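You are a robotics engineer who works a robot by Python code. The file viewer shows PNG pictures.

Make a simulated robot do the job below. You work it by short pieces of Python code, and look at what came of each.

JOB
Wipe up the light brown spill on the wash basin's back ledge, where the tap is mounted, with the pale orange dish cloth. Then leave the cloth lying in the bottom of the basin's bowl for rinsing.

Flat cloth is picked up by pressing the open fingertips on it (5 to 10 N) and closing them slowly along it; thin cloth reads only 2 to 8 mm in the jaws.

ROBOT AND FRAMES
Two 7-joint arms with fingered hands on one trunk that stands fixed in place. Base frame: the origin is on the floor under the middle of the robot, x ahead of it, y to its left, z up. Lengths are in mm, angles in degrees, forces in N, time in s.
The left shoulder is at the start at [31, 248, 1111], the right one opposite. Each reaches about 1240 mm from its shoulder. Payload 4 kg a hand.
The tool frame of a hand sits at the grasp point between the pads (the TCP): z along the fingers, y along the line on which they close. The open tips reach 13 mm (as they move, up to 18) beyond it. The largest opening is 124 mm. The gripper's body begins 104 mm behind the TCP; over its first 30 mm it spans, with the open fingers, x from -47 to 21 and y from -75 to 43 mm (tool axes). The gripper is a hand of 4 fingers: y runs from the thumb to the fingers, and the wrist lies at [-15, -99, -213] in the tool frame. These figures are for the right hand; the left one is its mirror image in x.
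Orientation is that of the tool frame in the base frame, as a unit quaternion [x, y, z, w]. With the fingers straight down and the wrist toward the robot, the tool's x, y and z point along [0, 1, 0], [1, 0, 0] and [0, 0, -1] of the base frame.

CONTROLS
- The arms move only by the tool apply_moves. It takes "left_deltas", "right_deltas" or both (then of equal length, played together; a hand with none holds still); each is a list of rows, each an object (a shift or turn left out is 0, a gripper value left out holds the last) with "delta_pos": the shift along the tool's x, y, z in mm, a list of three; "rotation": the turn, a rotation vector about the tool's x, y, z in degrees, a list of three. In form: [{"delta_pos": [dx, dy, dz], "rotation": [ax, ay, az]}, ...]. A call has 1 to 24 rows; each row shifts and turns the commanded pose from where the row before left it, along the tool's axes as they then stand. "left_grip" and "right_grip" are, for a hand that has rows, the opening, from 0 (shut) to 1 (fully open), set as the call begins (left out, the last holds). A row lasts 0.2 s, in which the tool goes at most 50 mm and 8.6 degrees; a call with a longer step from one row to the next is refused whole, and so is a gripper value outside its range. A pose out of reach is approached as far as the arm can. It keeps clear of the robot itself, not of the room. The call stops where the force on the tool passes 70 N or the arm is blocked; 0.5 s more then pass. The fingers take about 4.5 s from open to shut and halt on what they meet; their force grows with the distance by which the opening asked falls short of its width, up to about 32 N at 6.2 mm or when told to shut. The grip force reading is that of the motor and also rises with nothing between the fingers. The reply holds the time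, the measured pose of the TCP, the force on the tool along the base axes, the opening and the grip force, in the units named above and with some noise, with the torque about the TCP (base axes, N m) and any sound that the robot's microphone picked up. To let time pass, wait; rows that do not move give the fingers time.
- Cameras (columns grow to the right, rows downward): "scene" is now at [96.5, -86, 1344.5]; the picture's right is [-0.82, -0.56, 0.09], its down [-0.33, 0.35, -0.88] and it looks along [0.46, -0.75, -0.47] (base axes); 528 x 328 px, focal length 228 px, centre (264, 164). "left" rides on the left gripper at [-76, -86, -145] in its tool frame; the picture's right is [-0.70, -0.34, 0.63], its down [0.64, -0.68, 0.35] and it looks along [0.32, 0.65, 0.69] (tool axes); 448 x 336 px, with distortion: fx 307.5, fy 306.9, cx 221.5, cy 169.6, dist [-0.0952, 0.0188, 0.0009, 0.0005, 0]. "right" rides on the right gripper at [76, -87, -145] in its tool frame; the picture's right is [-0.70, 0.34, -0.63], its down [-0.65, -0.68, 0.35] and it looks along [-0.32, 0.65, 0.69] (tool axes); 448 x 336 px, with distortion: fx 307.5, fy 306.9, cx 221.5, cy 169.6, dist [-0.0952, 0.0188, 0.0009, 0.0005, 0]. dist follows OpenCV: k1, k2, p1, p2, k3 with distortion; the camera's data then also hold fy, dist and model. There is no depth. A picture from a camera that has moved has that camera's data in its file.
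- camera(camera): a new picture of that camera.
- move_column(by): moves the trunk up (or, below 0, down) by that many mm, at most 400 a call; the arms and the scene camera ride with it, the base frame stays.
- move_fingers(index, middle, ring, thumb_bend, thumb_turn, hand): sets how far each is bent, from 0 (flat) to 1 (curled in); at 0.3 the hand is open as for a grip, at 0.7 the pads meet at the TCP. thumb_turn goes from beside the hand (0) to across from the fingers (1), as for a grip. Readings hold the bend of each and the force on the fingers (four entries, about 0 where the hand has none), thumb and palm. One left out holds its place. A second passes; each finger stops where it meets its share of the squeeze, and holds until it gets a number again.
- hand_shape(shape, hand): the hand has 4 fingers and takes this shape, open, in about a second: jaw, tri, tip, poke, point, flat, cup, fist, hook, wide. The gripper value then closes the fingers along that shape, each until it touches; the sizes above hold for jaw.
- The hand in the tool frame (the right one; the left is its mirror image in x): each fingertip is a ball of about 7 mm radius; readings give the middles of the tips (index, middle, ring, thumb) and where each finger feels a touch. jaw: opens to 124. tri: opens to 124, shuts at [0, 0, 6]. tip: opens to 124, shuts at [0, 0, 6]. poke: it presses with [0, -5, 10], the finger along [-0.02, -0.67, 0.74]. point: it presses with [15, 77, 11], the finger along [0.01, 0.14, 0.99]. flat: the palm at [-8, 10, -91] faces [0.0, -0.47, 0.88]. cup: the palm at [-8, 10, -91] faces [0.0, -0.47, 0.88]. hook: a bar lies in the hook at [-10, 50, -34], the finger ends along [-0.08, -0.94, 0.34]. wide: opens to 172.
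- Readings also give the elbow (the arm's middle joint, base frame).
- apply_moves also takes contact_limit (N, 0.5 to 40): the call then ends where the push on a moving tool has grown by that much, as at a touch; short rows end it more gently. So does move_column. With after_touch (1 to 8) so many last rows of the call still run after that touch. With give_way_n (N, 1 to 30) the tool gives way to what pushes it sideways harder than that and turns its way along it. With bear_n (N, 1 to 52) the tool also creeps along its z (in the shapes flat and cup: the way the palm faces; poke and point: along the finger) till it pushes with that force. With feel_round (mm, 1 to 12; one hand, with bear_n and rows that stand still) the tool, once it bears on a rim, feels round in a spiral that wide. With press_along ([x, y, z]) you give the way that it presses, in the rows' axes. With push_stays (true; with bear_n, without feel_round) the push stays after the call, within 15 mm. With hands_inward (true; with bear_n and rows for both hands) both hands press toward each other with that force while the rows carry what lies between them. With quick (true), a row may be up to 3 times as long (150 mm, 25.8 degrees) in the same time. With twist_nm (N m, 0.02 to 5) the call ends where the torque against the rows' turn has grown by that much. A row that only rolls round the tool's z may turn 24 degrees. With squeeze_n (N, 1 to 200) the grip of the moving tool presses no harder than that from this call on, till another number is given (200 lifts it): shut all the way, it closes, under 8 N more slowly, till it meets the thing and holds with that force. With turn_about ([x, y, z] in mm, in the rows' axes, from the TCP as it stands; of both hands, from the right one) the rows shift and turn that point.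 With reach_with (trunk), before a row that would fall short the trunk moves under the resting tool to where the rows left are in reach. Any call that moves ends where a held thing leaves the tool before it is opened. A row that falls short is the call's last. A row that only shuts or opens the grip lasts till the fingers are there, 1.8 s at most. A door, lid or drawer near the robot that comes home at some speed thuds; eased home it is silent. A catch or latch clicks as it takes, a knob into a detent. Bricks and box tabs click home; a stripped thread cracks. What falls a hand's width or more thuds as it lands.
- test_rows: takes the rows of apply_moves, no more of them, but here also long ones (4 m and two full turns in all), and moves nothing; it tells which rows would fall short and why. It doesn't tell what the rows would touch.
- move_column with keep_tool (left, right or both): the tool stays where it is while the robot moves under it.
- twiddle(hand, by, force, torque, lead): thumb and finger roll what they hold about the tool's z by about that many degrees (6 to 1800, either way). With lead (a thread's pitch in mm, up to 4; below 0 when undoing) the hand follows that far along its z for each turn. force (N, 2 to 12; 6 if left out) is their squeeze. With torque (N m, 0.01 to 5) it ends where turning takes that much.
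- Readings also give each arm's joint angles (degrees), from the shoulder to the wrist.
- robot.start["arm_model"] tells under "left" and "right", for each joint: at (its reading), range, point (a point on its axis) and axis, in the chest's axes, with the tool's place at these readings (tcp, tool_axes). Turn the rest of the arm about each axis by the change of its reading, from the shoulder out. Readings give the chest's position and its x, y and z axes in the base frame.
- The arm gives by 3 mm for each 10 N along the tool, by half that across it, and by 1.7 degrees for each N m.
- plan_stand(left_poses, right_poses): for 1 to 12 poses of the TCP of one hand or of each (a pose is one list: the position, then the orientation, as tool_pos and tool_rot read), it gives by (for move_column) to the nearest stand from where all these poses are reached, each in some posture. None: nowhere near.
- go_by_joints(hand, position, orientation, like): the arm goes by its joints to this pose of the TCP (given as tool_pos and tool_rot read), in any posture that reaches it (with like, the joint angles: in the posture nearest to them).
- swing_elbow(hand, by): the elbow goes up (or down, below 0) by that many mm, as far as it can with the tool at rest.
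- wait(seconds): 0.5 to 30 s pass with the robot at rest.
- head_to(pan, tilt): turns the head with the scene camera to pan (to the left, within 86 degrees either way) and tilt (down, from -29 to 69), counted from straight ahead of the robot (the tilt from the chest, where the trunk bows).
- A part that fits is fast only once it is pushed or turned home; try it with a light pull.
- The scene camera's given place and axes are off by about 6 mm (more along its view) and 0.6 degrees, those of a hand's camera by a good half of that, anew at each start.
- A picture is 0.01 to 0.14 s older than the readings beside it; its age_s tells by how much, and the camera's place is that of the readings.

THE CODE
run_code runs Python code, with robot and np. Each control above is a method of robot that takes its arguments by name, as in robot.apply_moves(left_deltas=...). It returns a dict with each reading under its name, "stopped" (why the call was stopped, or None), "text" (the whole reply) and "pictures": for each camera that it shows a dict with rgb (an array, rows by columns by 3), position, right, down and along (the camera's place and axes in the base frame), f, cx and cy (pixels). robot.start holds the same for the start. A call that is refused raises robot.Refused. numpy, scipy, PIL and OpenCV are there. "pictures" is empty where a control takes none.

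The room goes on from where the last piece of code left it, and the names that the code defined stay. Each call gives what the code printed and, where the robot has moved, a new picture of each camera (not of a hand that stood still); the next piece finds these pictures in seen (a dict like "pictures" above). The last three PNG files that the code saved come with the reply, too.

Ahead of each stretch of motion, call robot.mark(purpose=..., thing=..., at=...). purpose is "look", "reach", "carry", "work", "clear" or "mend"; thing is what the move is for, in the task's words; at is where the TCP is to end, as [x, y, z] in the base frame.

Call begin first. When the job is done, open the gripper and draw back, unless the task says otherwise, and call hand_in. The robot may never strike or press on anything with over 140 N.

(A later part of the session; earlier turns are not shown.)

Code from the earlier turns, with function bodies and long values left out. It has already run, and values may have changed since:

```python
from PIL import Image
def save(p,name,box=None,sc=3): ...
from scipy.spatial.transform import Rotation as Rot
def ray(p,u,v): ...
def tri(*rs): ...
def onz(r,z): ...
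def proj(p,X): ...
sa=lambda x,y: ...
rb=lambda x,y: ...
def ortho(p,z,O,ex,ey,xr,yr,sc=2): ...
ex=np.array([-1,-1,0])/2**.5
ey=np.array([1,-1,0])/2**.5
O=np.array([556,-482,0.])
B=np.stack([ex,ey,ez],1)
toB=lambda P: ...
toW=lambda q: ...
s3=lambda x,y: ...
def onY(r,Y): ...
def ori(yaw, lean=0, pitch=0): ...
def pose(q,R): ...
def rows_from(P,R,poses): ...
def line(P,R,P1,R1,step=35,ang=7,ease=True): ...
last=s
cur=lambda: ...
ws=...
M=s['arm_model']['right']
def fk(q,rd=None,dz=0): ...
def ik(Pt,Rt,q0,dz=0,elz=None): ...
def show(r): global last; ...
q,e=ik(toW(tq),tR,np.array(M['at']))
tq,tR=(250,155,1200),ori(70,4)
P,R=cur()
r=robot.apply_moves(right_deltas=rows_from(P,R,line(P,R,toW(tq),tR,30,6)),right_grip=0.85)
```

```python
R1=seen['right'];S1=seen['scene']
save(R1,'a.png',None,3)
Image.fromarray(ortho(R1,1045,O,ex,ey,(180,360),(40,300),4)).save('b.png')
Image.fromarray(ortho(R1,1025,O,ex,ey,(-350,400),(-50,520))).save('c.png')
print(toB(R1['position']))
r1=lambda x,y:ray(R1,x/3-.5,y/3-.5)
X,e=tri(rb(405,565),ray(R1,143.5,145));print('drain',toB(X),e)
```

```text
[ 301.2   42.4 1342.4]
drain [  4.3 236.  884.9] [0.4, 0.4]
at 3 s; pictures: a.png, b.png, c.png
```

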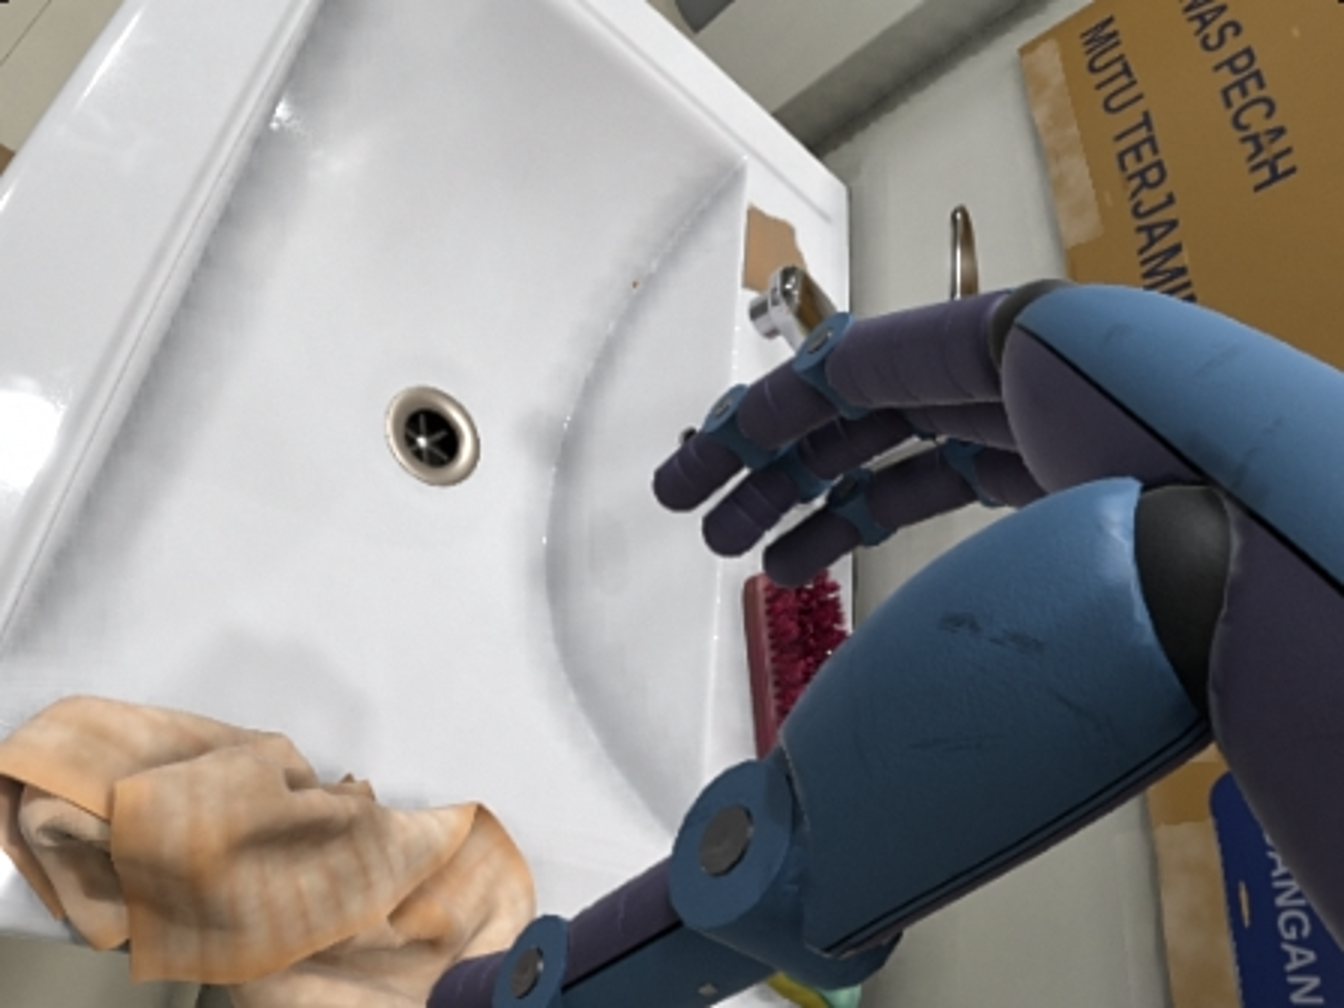

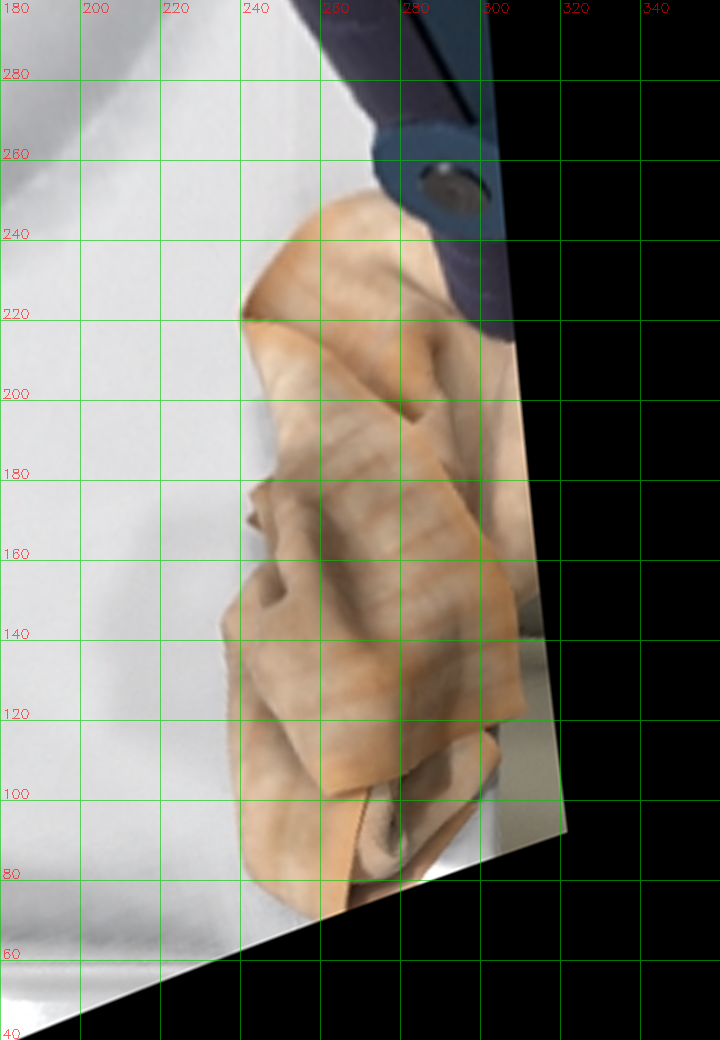

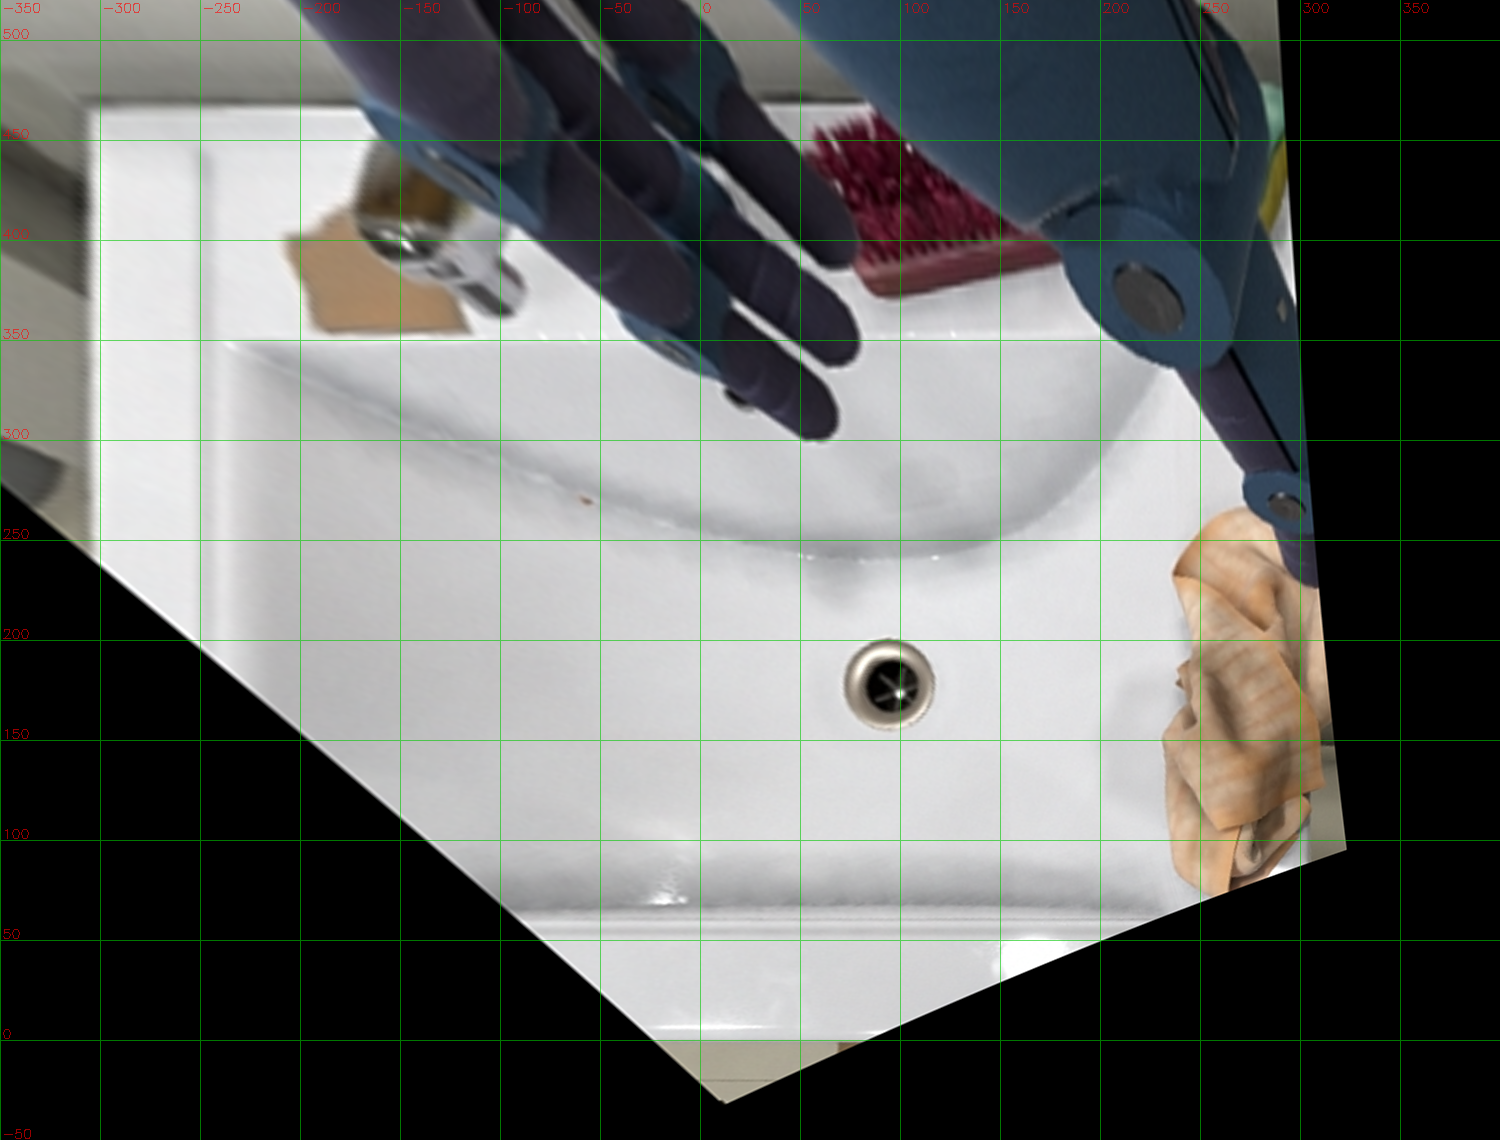

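```python
q0=np.array(last['right_joint angles'])
P,R=cur()
for elz in (1020,1166,1300,1380,1450):
    qa,e=ik(P,R,q0,elz=elz);print('now',elz,qa,round(e,1),toB(fk(qa)[2][3]))
    for yaw,lean,pitch in ((90,5,0),(80,5,0),(90,5,8)):
        q,e=ik(toW((278,160,1045)),ori(yaw,lean,pitch),qa);print('    ',yaw,lean,pitch,q,round(e,1),toB(fk(q)[2][3]))
save(S1,'a.png',(258,118,298,156),22)
```

```text
now 1020 [ 170.    95.1 -121.2   94.1   98.8  -97.2  -21.4] 0.1 [ 564.  -158.5 1090.7]
     90 5 0 [ 167.5  106.5 -125.9   95.2  101.7  -97.4  -46.4] 0.0 [ 576.3 -190.3  990.7]
     80 5 0 [ 166.6  107.8 -124.    97.9   96.4  -94.8  -37.3] 0.0 [ 579.1 -196.8  981. ]
     90 5 8 [ 170.   109.6 -125.4   94.2  105.1  -95.6  -48. ] 0.0 [ 573.  -197.1  964. ]
now 1166 [ 69.5  99.1 -32.4  94.1 109.2 -85.6 -24.3] 0.0 [ 600.9 -201.2 1165.9]
     90 5 0 [ 71.4 105.8 -56.2  95.2 124.7 -73.6 -56.5] 0.0 [ 631.8 -243.5 1175.7]
     80 5 0 [ 71.3 107.6 -56.7  97.9 120.7 -68.2 -46.2] 0.0 [ 639.1 -255.8 1181.9]
     90 5 8 [ 75.7 107.2 -61.8  94.2 132.4 -70.2 -61.9] 0.0 [ 640.9 -255.7 1169. ]
now 1300 [ 41.4 115.1 -23.2  94.1 127.7 -68.9 -33.6] 0.0 [ 609.  -265.1 1298.8]
     90 5 0 [ 49.9 111.6 -44.7  95.2 135.  -66.3 -63. ] 0.0 [ 623.4 -257.1 1249. ]
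     80 5 0 [ 49.4 113.9 -45.6  97.9 132.3 -59.7 -53.3] 0.0 [ 627.2 -270.7 1263.5]
     90 5 8 [ 55.3 111.8 -50.7  94.2 142.7 -64.2 -68.9] 0.0 [ 633.3 -266.4 1236.5]
now 1380 [ 32.6 124.7 -26.2  94.1 141.3 -60.7 -42.4] 0.0 [ 583.6 -296.8 1378. ]
     90 5 0 [ 40.4 115.6 -41.5  95.2 142.2 -62.3 -68. ] 0.0 [ 610.2 -263.3 1293.5]
     80 5 0 [ 39.6 118.3 -42.7  97.9 140.7 -55.1 -59. ] 0.0 [ 610.3 -277.2 1312.6]
     90 5 8 [ 46.5 114.8 -47.2  94.2 149.1 -61.4 -73.5] 0.0 [ 623.3 -270.5 1273.7]
now 1450 [ 25.  133.5 -30.5  94.1 156.5 -55.1 -53.3] 0.0 [ 540.2 -319.9 1446.7]
     90 5 0 [ 30.6 121.1 -39.9  95.2 152.4 -58.2 -75.5] 0.0 [ 584.8 -268.6 1347.8]
     80 5 0 [ 29.8 124.  -41.4  97.9 152.4 -50.6 -67.5] 0.0 [ 580.2 -282.  1369. ]
     90 5 8 [ 37.1 118.9 -44.8  94.2 157.8 -58.6 -80.1] 0.0 [ 604.6 -273.9 1319.6]
at 3 s; pictures: a.png
```

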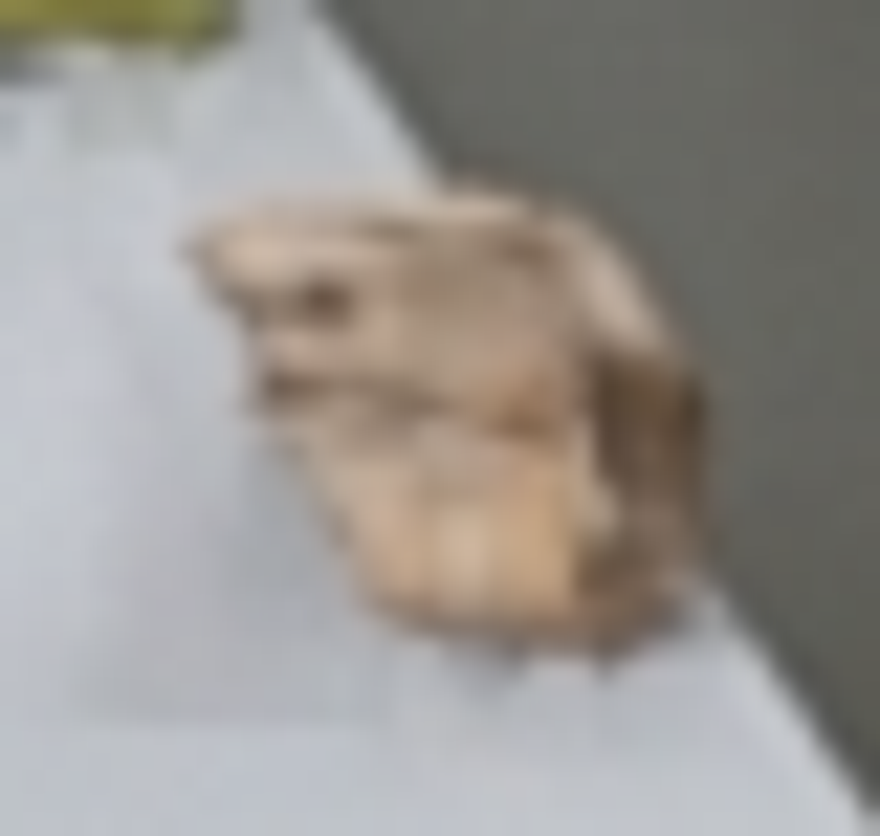

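```python
gR=ori(86,3,0)
q1,e=ik(toW((278,160,1115)),gR,q0,elz=1400);print(q1,e)
for a in np.linspace(0,1,6):
    p,_,pts=fk(q0+(q1-q0)*a);print(toB(p),toB(pts[3]),toB(pts[5]))
q2,e=ik(toW((278,160,1044)),gR,q1);print(q2,toB(fk(q2)[2][3]))
```

```text
[ 25.7 126.6 -35.5  92.2 159.  -61.3 -72.9] 0.0046247199495468684
[ 250.6  146.1 1209.9] [ 602.  -202.4 1164.9] [ 343.4  110.7 1423.4]
[ 263.5  142.8 1174. ] [ 618.5 -230.6 1198.4] [ 357.9  126.3 1389.2]
[ 273.9  140.3 1148.8] [ 623.8 -254.2 1241.8] [ 370.8  136.8 1363.4]
[ 280.2  141.2 1132.2] [ 616.4 -271.5 1291.9] [ 379.6  144.2 1345.7]
[ 281.7  147.4 1121.9] [ 595.2 -281.2 1344.8] [ 382.3  150.4 1334.8]
[ 278.  160. 1115.] [ 560.3 -283.  1396.6] [ 377.1  156.9 1328.7]
[ 26.2 123.8 -39.9  95.1 157.5 -55.8 -75.1] [ 568.1 -269.5 1373.5]
at 3 s; pictures: none, as the robot has not moved
```

```python
robot.mark(purpose='reach',thing='pale orange dish cloth',at=toW((278,160,1045)).tolist())
r=robot.swing_elbow(hand='right',by=250);show(r)
if toB(r['right_elbow'])[0]<590:
    P,R=cur()
    r=robot.apply_moves(right_deltas=rows_from(P,R,line(P,R,toW((276,158,1105)),gR,25,5)),right_grip=0.85)
    show(r)
```

```text
stopped None t 5.3 tcpB [ 250.   153.7 1202.9] elbowB [ 566.8 -313.8 1410.7]
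 axesB [[-0.34, -0.94, -0.07], [-0.94, 0.34, 0.0], [0.02, 0.07, -1.0]]
 F_B [-0.7  0.6 -0.8] M [0.01, 0.01, -0.02] w 104.5 gf 0.1 [0.1, 0.0, 0.0, 0.0, 0.0, 0.1]
 q [30.0, 129.1, -28.0, 94.6, 147.7, -58.3, -46.6] tips [[7.9, 60.2, 4.9], [-8.8, 60.4, 5.0], [-25.8, 60.6, 0.9], [0.3, -59.7, 3.7]] chest [-3.9, -3.8, 1112.9]
stopped None t 7.0 tcpB [ 275.2  156.1 1105.6] elbowB [ 612.1 -273.2 1305.2]
 axesB [[-0.08, -1.0, -0.05], [-1.0, 0.08, 0.01], [-0.0, 0.05, -1.0]]
 F_B [-0.6  0.  -0.3] M [0.02, 0.0, 0.01] w 104.5 gf 0.0 [0.0, 0.1, 0.1, 0.0, 0.1, 0.1]
 q [41.8, 116.7, -35.8, 94.3, 140.5, -66.9, -58.7] tips [[7.9, 60.2, 4.9], [-8.8, 60.4, 5.0], [-25.8, 60.6, 0.9], [0.3, -59.7, 3.7]] chest [-4.0, -4.4, 1112.9]
at 7 s; pictures: scene, right
```

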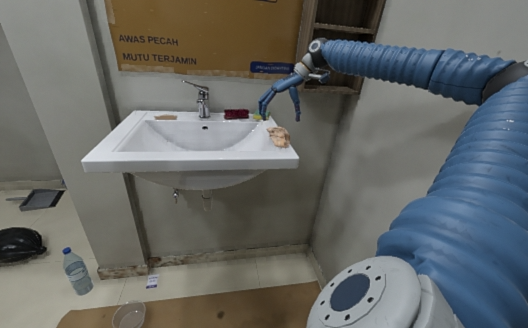

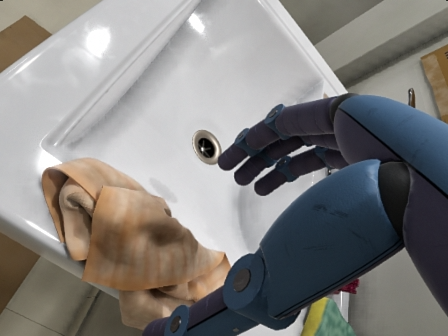

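```python
R2=seen['right'];S2=seen['scene']
save(R2,'a.png',None,3)
a=ortho(R2,1045,O,ex,ey,(200,350),(40,280),4);b=ortho(R1,1045,O,ex,ey,(200,350),(40,280),4)
Image.fromarray(np.hstack([b,a])).save('b.png')
for n,a,b in [('flap corner',(133,982),(82.5,280)),('flap corner2',(115,783),(104,186)),('back corner',(476,803),(224.5,252.5)),('drain',(432,436),(206,147))]:
    X,e=tri(r1(*a),ray(R2,*b));print(n,toB(X),e)
```

```text
flap corner [ 312.2  127.  1028.4] [0.3, 0.3]
flap corner2 [ 264.    98.2 1063.1] [0.6, 0.6]
back corner [ 240.4  220.3 1044.7] [0.5, 0.5]
drain [  0.6 238.7 880.1] [0.3, 0.3]
at 7 s; pictures: a.png, b.png
```

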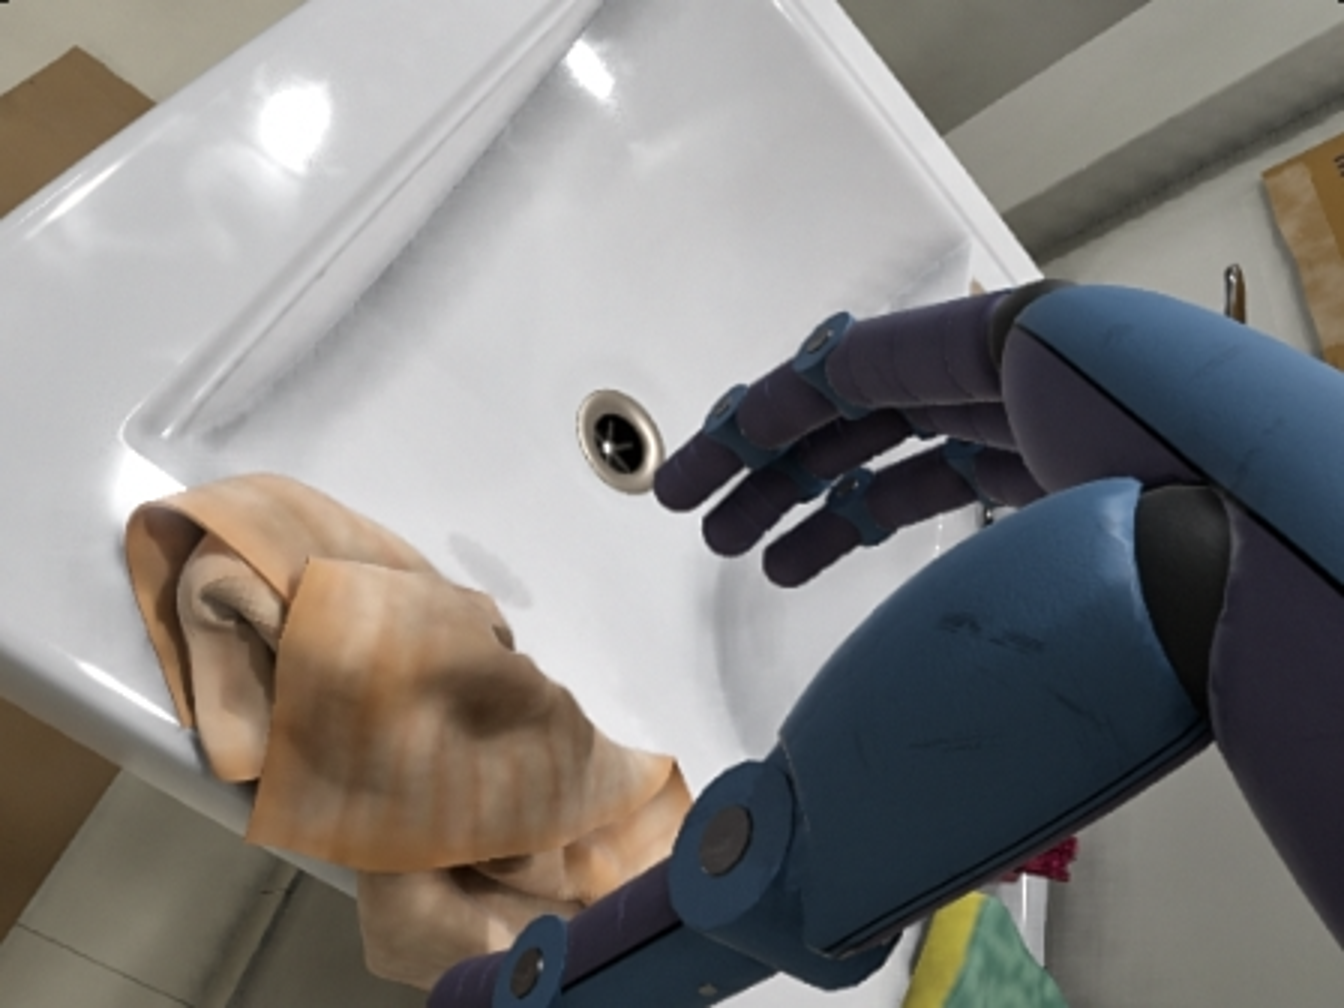

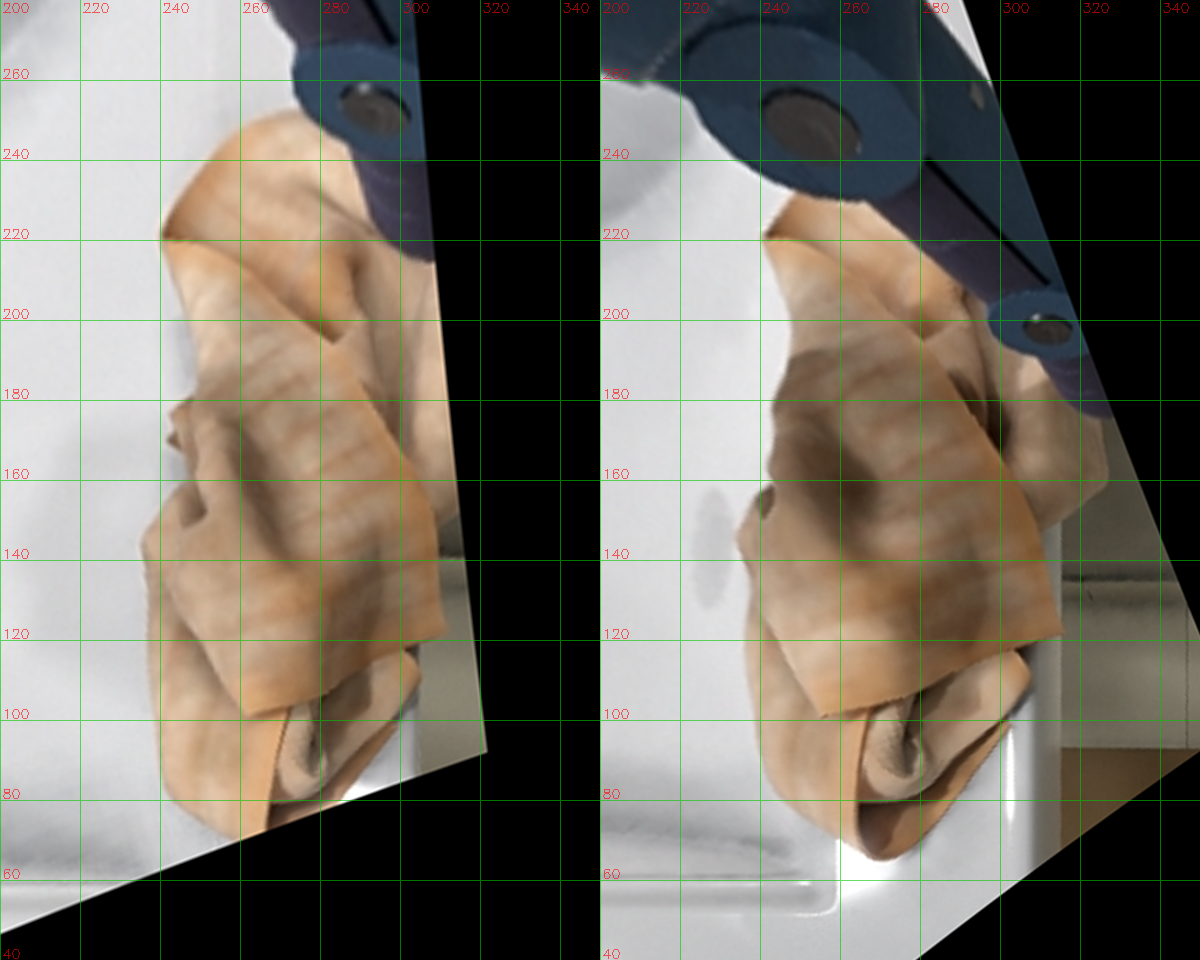

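```python
save(S1,'a.png',(400,90,520,190),8)
save(S2,'b.png',(260,200,400,328),8)
Image.fromarray(ortho(S2,0,O,ex,ey,(400,800),(-200,550),1.5)).save('c.png')
E=toW([604.5,-203.4,1166.3]);print(proj(S1,E))
for uv in [(484,143),(475,128),(462,121),(422,140)]:
    o,d=ray(S1,*uv);print(uv,np.linalg.norm(np.cross(E-o,d)))
q0=np.array(last['right_joint angles']);off=cur()[0]-fk(q0)[0];eoff=np.array(last['right_elbow'])-fk(q0)[2][3]
q,e=ik(toW((281,160,1046))-off,gR,q0);print(toB(fk(q)[2][3]+eoff))
```

```text
[[455.9 144.7]]
(484, 143) 48.10966471235821
(475, 128) 48.9541479517752
(462, 121) 55.515270497856065
(422, 140) 68.0083874930505
[ 615.  -268.1 1291.6]
at 7 s; pictures: a.png, b.png, c.png
```

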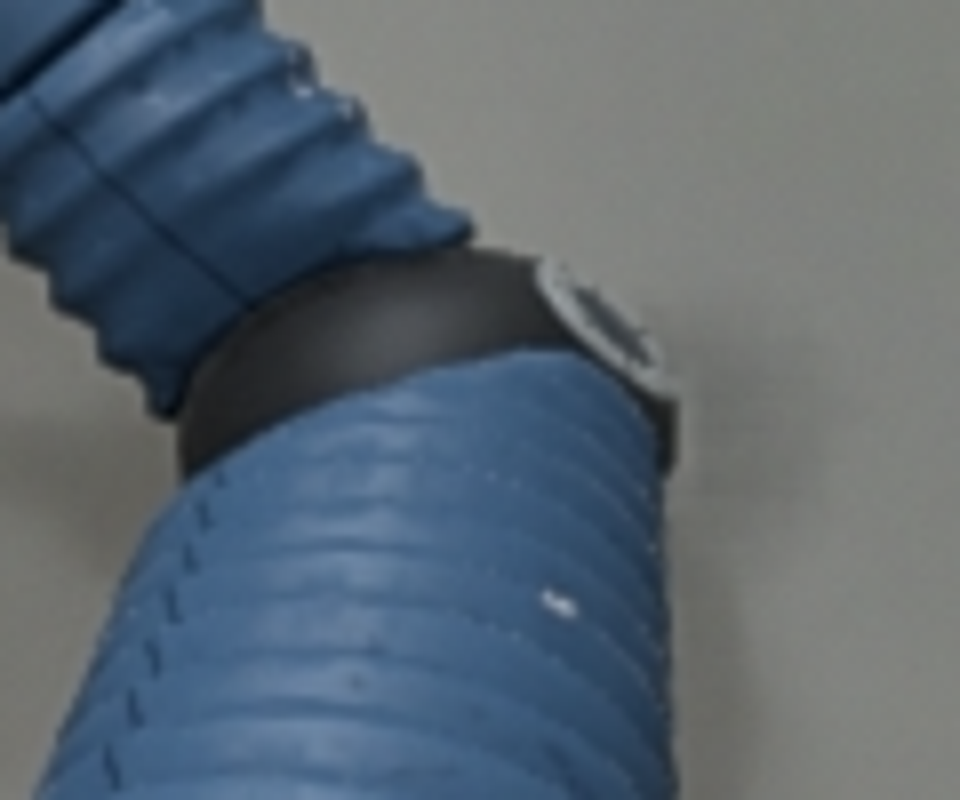

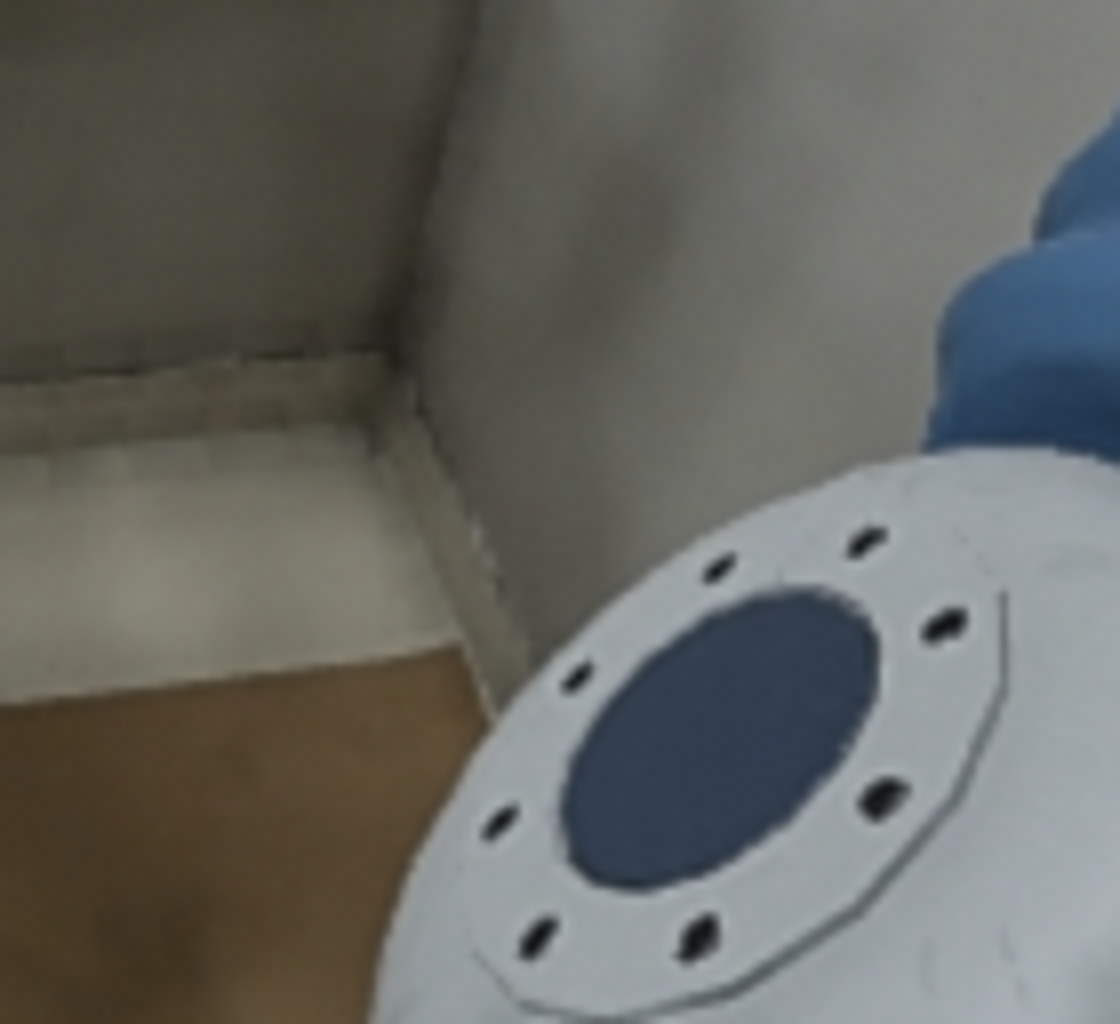

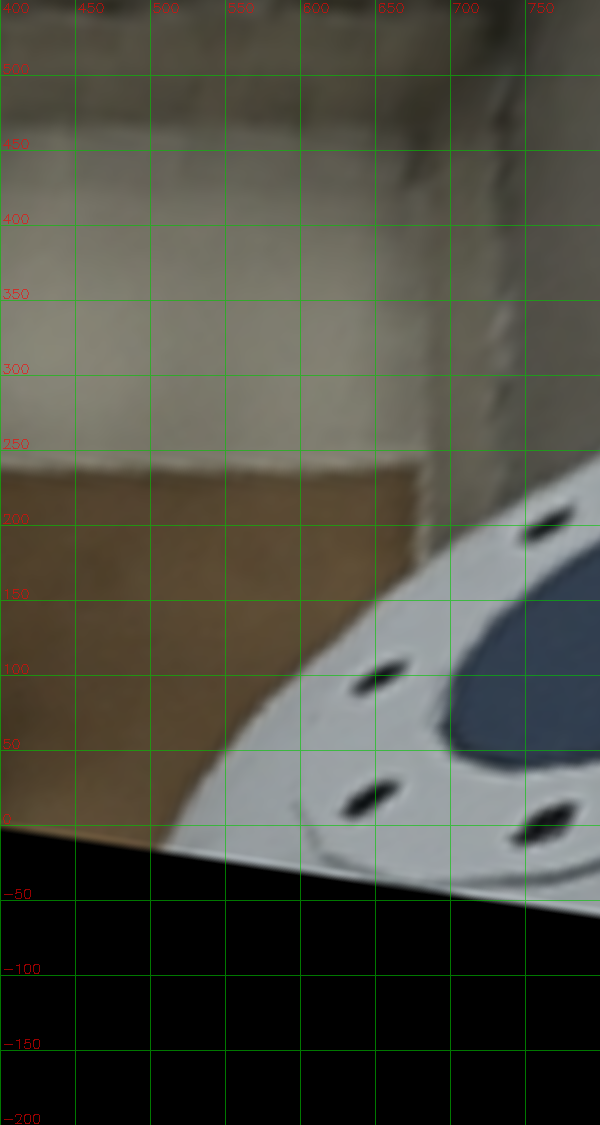

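```python
gR=ori(86,-3,0)
robot.mark(purpose='reach',thing='pale orange dish cloth',at=toW((279,162,1045)).tolist())
P,R=cur()
r=robot.apply_moves(right_deltas=rows_from(P,R,line(P,R,toW((279,162,1045)),gR,13,5)),right_grip=0.92)
show(r)
Z={'delta_pos':[0,0,0],'rotation':[0,0,0]}
if r['stopped'] is None and np.linalg.norm(r['right_force'])<8:
    r=robot.apply_moves(right_deltas=[Z]*22,right_grip=0.0)
    show(r)
```

```text
stopped None t 8.7 tcpB [ 280.5  163.3 1043.7] elbowB [ 606.6 -247.4 1277.6]
 axesB [[-0.07, -1.0, 0.06], [-1.0, 0.07, -0.0], [-0.0, -0.06, -1.0]]
 F_B [ 0.7 -0.3  0. ] M [-0.01, 0.01, -0.01] w 111.1 gf 0.1 [0.0, 0.1, 0.1, 0.0, 0.0, 0.1]
 q [40.6, 112.9, -39.4, 91.8, 141.5, -68.7, -59.9] tips [[8.1, 63.3, 5.2], [-8.5, 64.1, 5.1], [-26.5, 65.1, -0.5], [-0.7, -64.6, 3.2]] chest [-3.9, -4.5, 1113.4]
stopped None t 17.3 tcpB [ 279.6  163.5 1045.8] elbowB [ 606.6 -247.4 1277.6]
 axesB [[-0.07, -1.0, 0.05], [-1.0, 0.07, -0.01], [0.0, -0.05, -1.0]]
 F_B [-0.8  0.4  0.8] M [0.0, -0.01, -0.02] w 0.0 gf 31.5 [0.0, 0.0, 0.0, 0.0, 0.0, 0.0]
 q [40.7, 112.9, -39.4, 91.7, 141.5, -68.8, -59.9] tips [[8.1, 1.6, 4.6], [-13.9, 4.4, 5.4], [-25.5, -1.3, 0.2], [-2.9, -11.9, 7.2]] chest [-4.1, -4.2, 1113.4]
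at 17 s; pictures: scene, right
```

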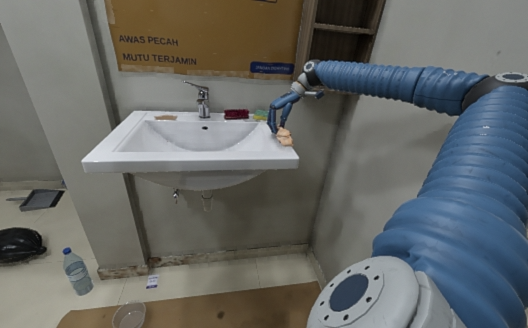

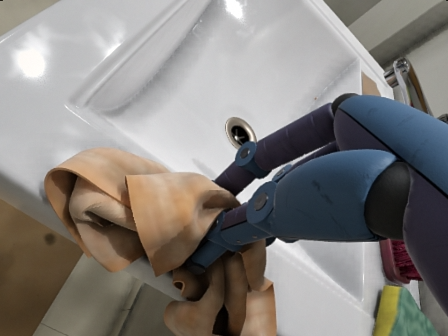

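```python
save(seen['right'],'a.png',None,3)
def spline(P,R,wps,step=30,ang=6):
    # smooth path through waypoints [(P,R)]
    from scipy.interpolate import PchipInterpolator
    from scipy.spatial.transform import Slerp
    Ps=np.array([P]+[w[0] for w in wps]);Rs=[R]+[w[1] for w in wps]
    d=[max(np.linalg.norm(Ps[i+1]-Ps[i])/step,np.degrees((Rs[i].inv()*Rs[i+1]).magnitude())/ang) for i in range(len(wps))]
    T=np.r_[0,np.cumsum(d)];n=int(np.ceil(T[-1]*1.25));t=np.arange(1,n+1)/n;t=np.clip((.5*t+.5*(3*t*t-2*t**3))*T[-1],0,T[-1])
    f=PchipInterpolator(T,(Ps-O)@B);sl=Slerp(T,Rot.concatenate(Rs))
    return [(toW(f(a)),sl(a)) for a in t]
robot.mark(purpose='carry',thing='pale orange dish cloth',at=toW((-160,400,1060)).tolist())
P,R=cur()
r=robot.apply_moves(right_deltas=rows_from(P,R,spline(P,R,[(toW((272,163,1090)),gR),(toW((225,165,1150)),ori(75,0,0))],20,5)))
show(r)
p=robot.camera(camera='right')['pictures']['right'];save(p,'b.png',None,3)
p=robot.camera(camera='scene')['pictures']['scene'];save(p,'c.png',(200,60,330,170),8)
```

```text
stopped None t 19.4 tcpB [ 225.2  165.1 1149. ] elbowB [ 587.  -252.5 1325.7]
 axesB [[-0.26, -0.97, -0.0], [-0.97, 0.26, -0.0], [0.0, 0.0, -1.0]]
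 F_B [ 0.  -0.1 -0.6] M [0.0, 0.0, 0.01] w 0.0 gf 32.1 [0.0, 0.1, 0.0, 0.1, 0.1, 0.1]
 q [32.4, 117.4, -24.3, 93.5, 138.5, -64.4, -43.0] tips [[8.1, 1.6, 4.6], [-13.9, 4.4, 5.4], [-25.5, -1.3, 0.2], [-3.9, -11.8, 7.0]] chest [-3.7, -3.9, 1112.6]
at 20 s; pictures: scene, right, a.png, b.png, c.png
```

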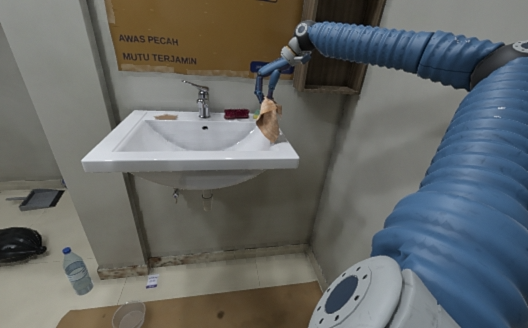

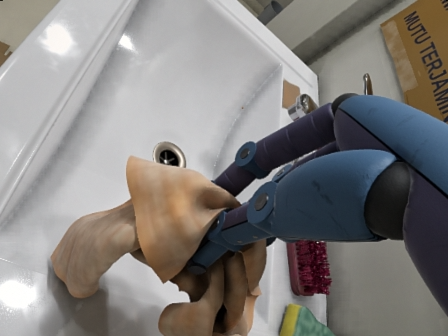

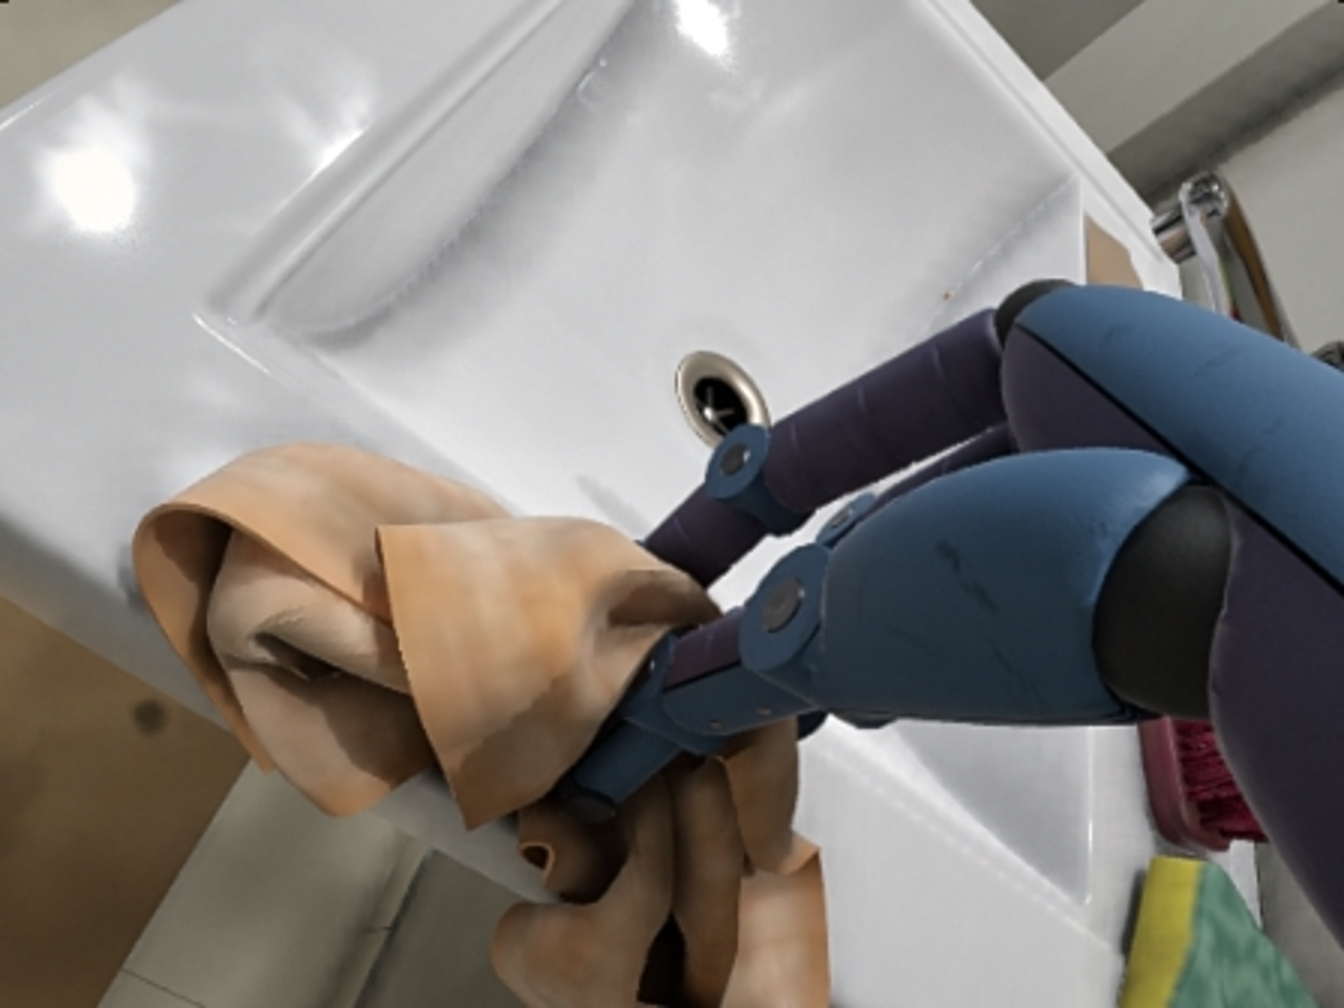

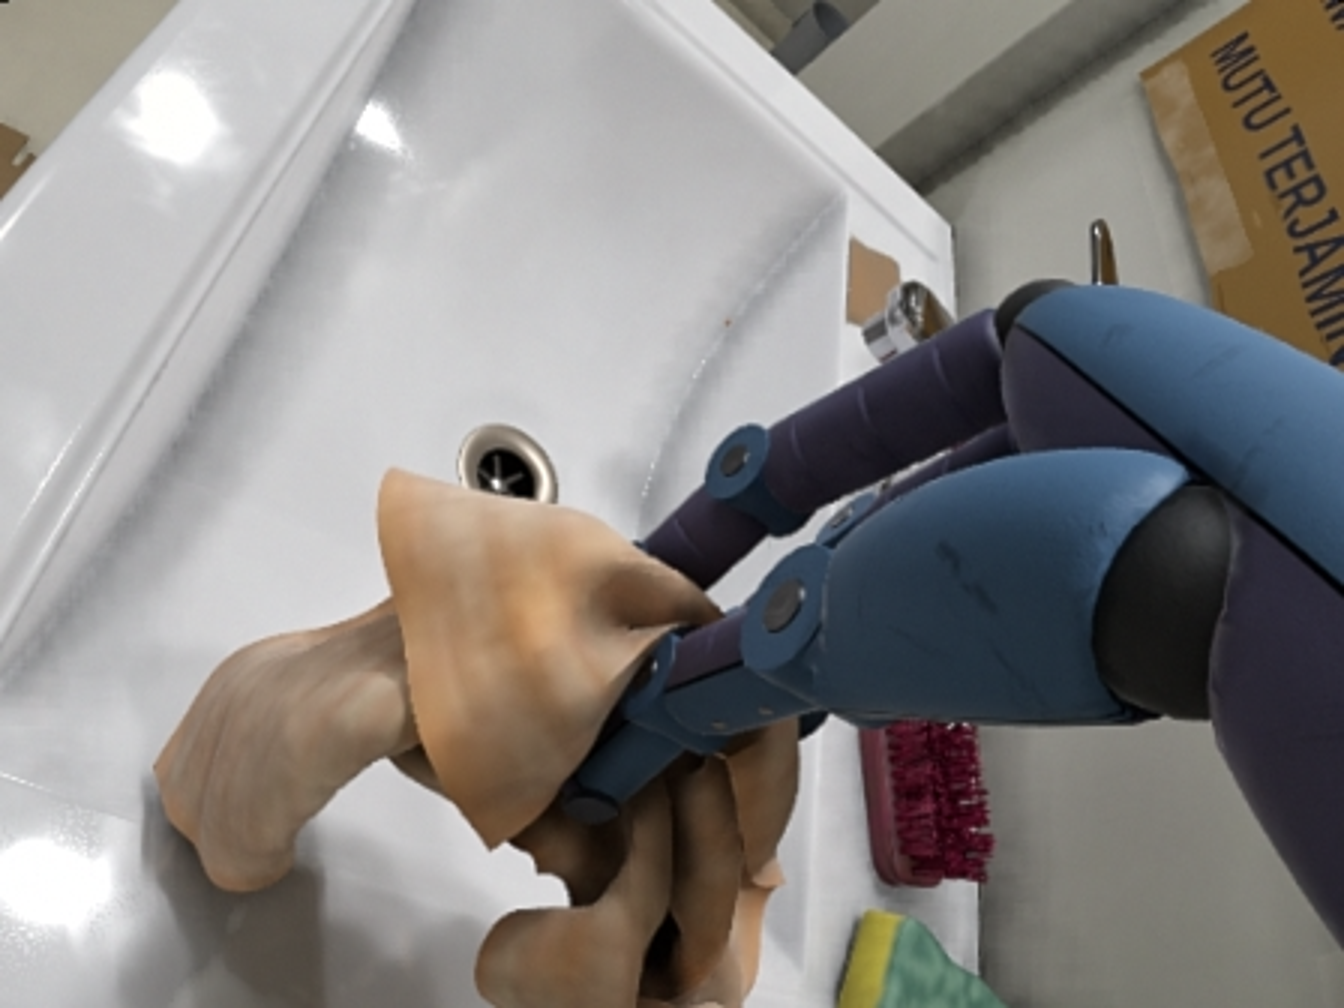

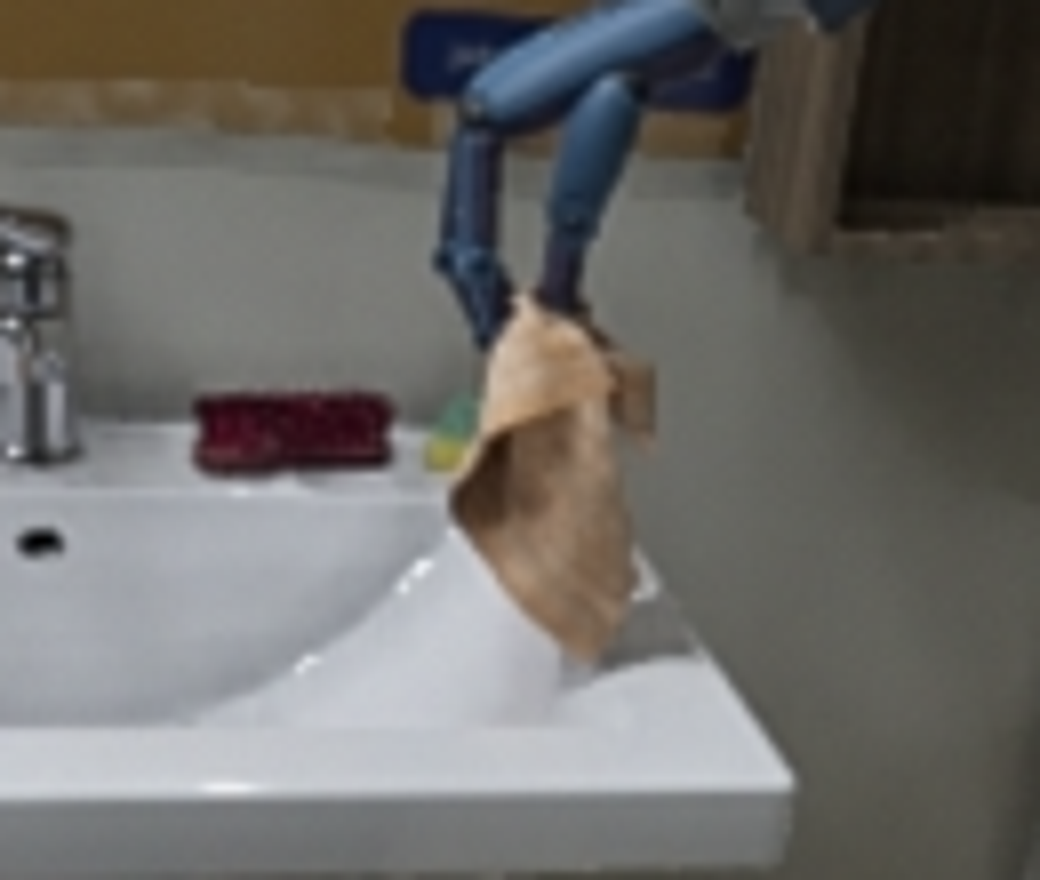

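```python
wR=ori(0,10,15)
P,R=cur()
path=spline(P,R,[(toW((40,160,1180)),ori(45,4,5)),(toW((-150,215,1185)),ori(15,8,12)),(toW((-185,320,1185)),ori(3,10,15)),(toW((-185,395,1180)),wR)],34,6)
print(len(path))
rows=rows_from(P,R,path)
t=robot.test_rows(right_deltas=rows);print(t['text'])
if 'every row is in reach' in t['text']:
    robot.mark(purpose='carry',thing='pale orange dish cloth',at=toW((-185,395,1180)).tolist())
    r=robot.apply_moves(right_deltas=rows);show(r)
def pics(box=(110,40,260,170),sc=7):
    global Rn,Sn
    Rn=robot.camera(camera='right')['pictures']['right'];save(Rn,'a.png',None,3)
    Sn=robot.camera(camera='scene')['pictures']['scene'];save(Sn,'b.png',box,sc)
pics()
```

```text
22
every row is in reach
right fingertips at the last pose, as now bent (base frame): [[972.0, -627.0, 1175.0], [958.0, -644.0, 1178.0], [947.0, -647.0, 1184.0], [954.0, -627.0, 1171.0]]
stopped None t 25.2 tcpB [-184.4  394.7 1179.9] elbowB [ 167.5  -76.9 1349.8]
 axesB [[-0.98, -0.0, -0.18], [-0.05, 0.97, 0.25], [0.17, 0.26, -0.95]]
 F_B [-0.6 -0.4 -1. ] M [-0.03, -0.02, 0.01] w 0.0 gf 32.4 [0.0, 0.1, 0.1, 0.0, 0.0, 0.0]
 q [-46.4, 141.7, 44.7, 58.6, 75.1, -67.3, 59.2] tips [[8.3, -3.4, 4.2], [-6.3, 8.2, 8.3], [-25.2, 1.1, 1.0], [-8.6, -8.6, 6.2]] chest [-1.7, -3.0, 1114.3]
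at 26 s; pictures: scene, right, a.png, b.png
```

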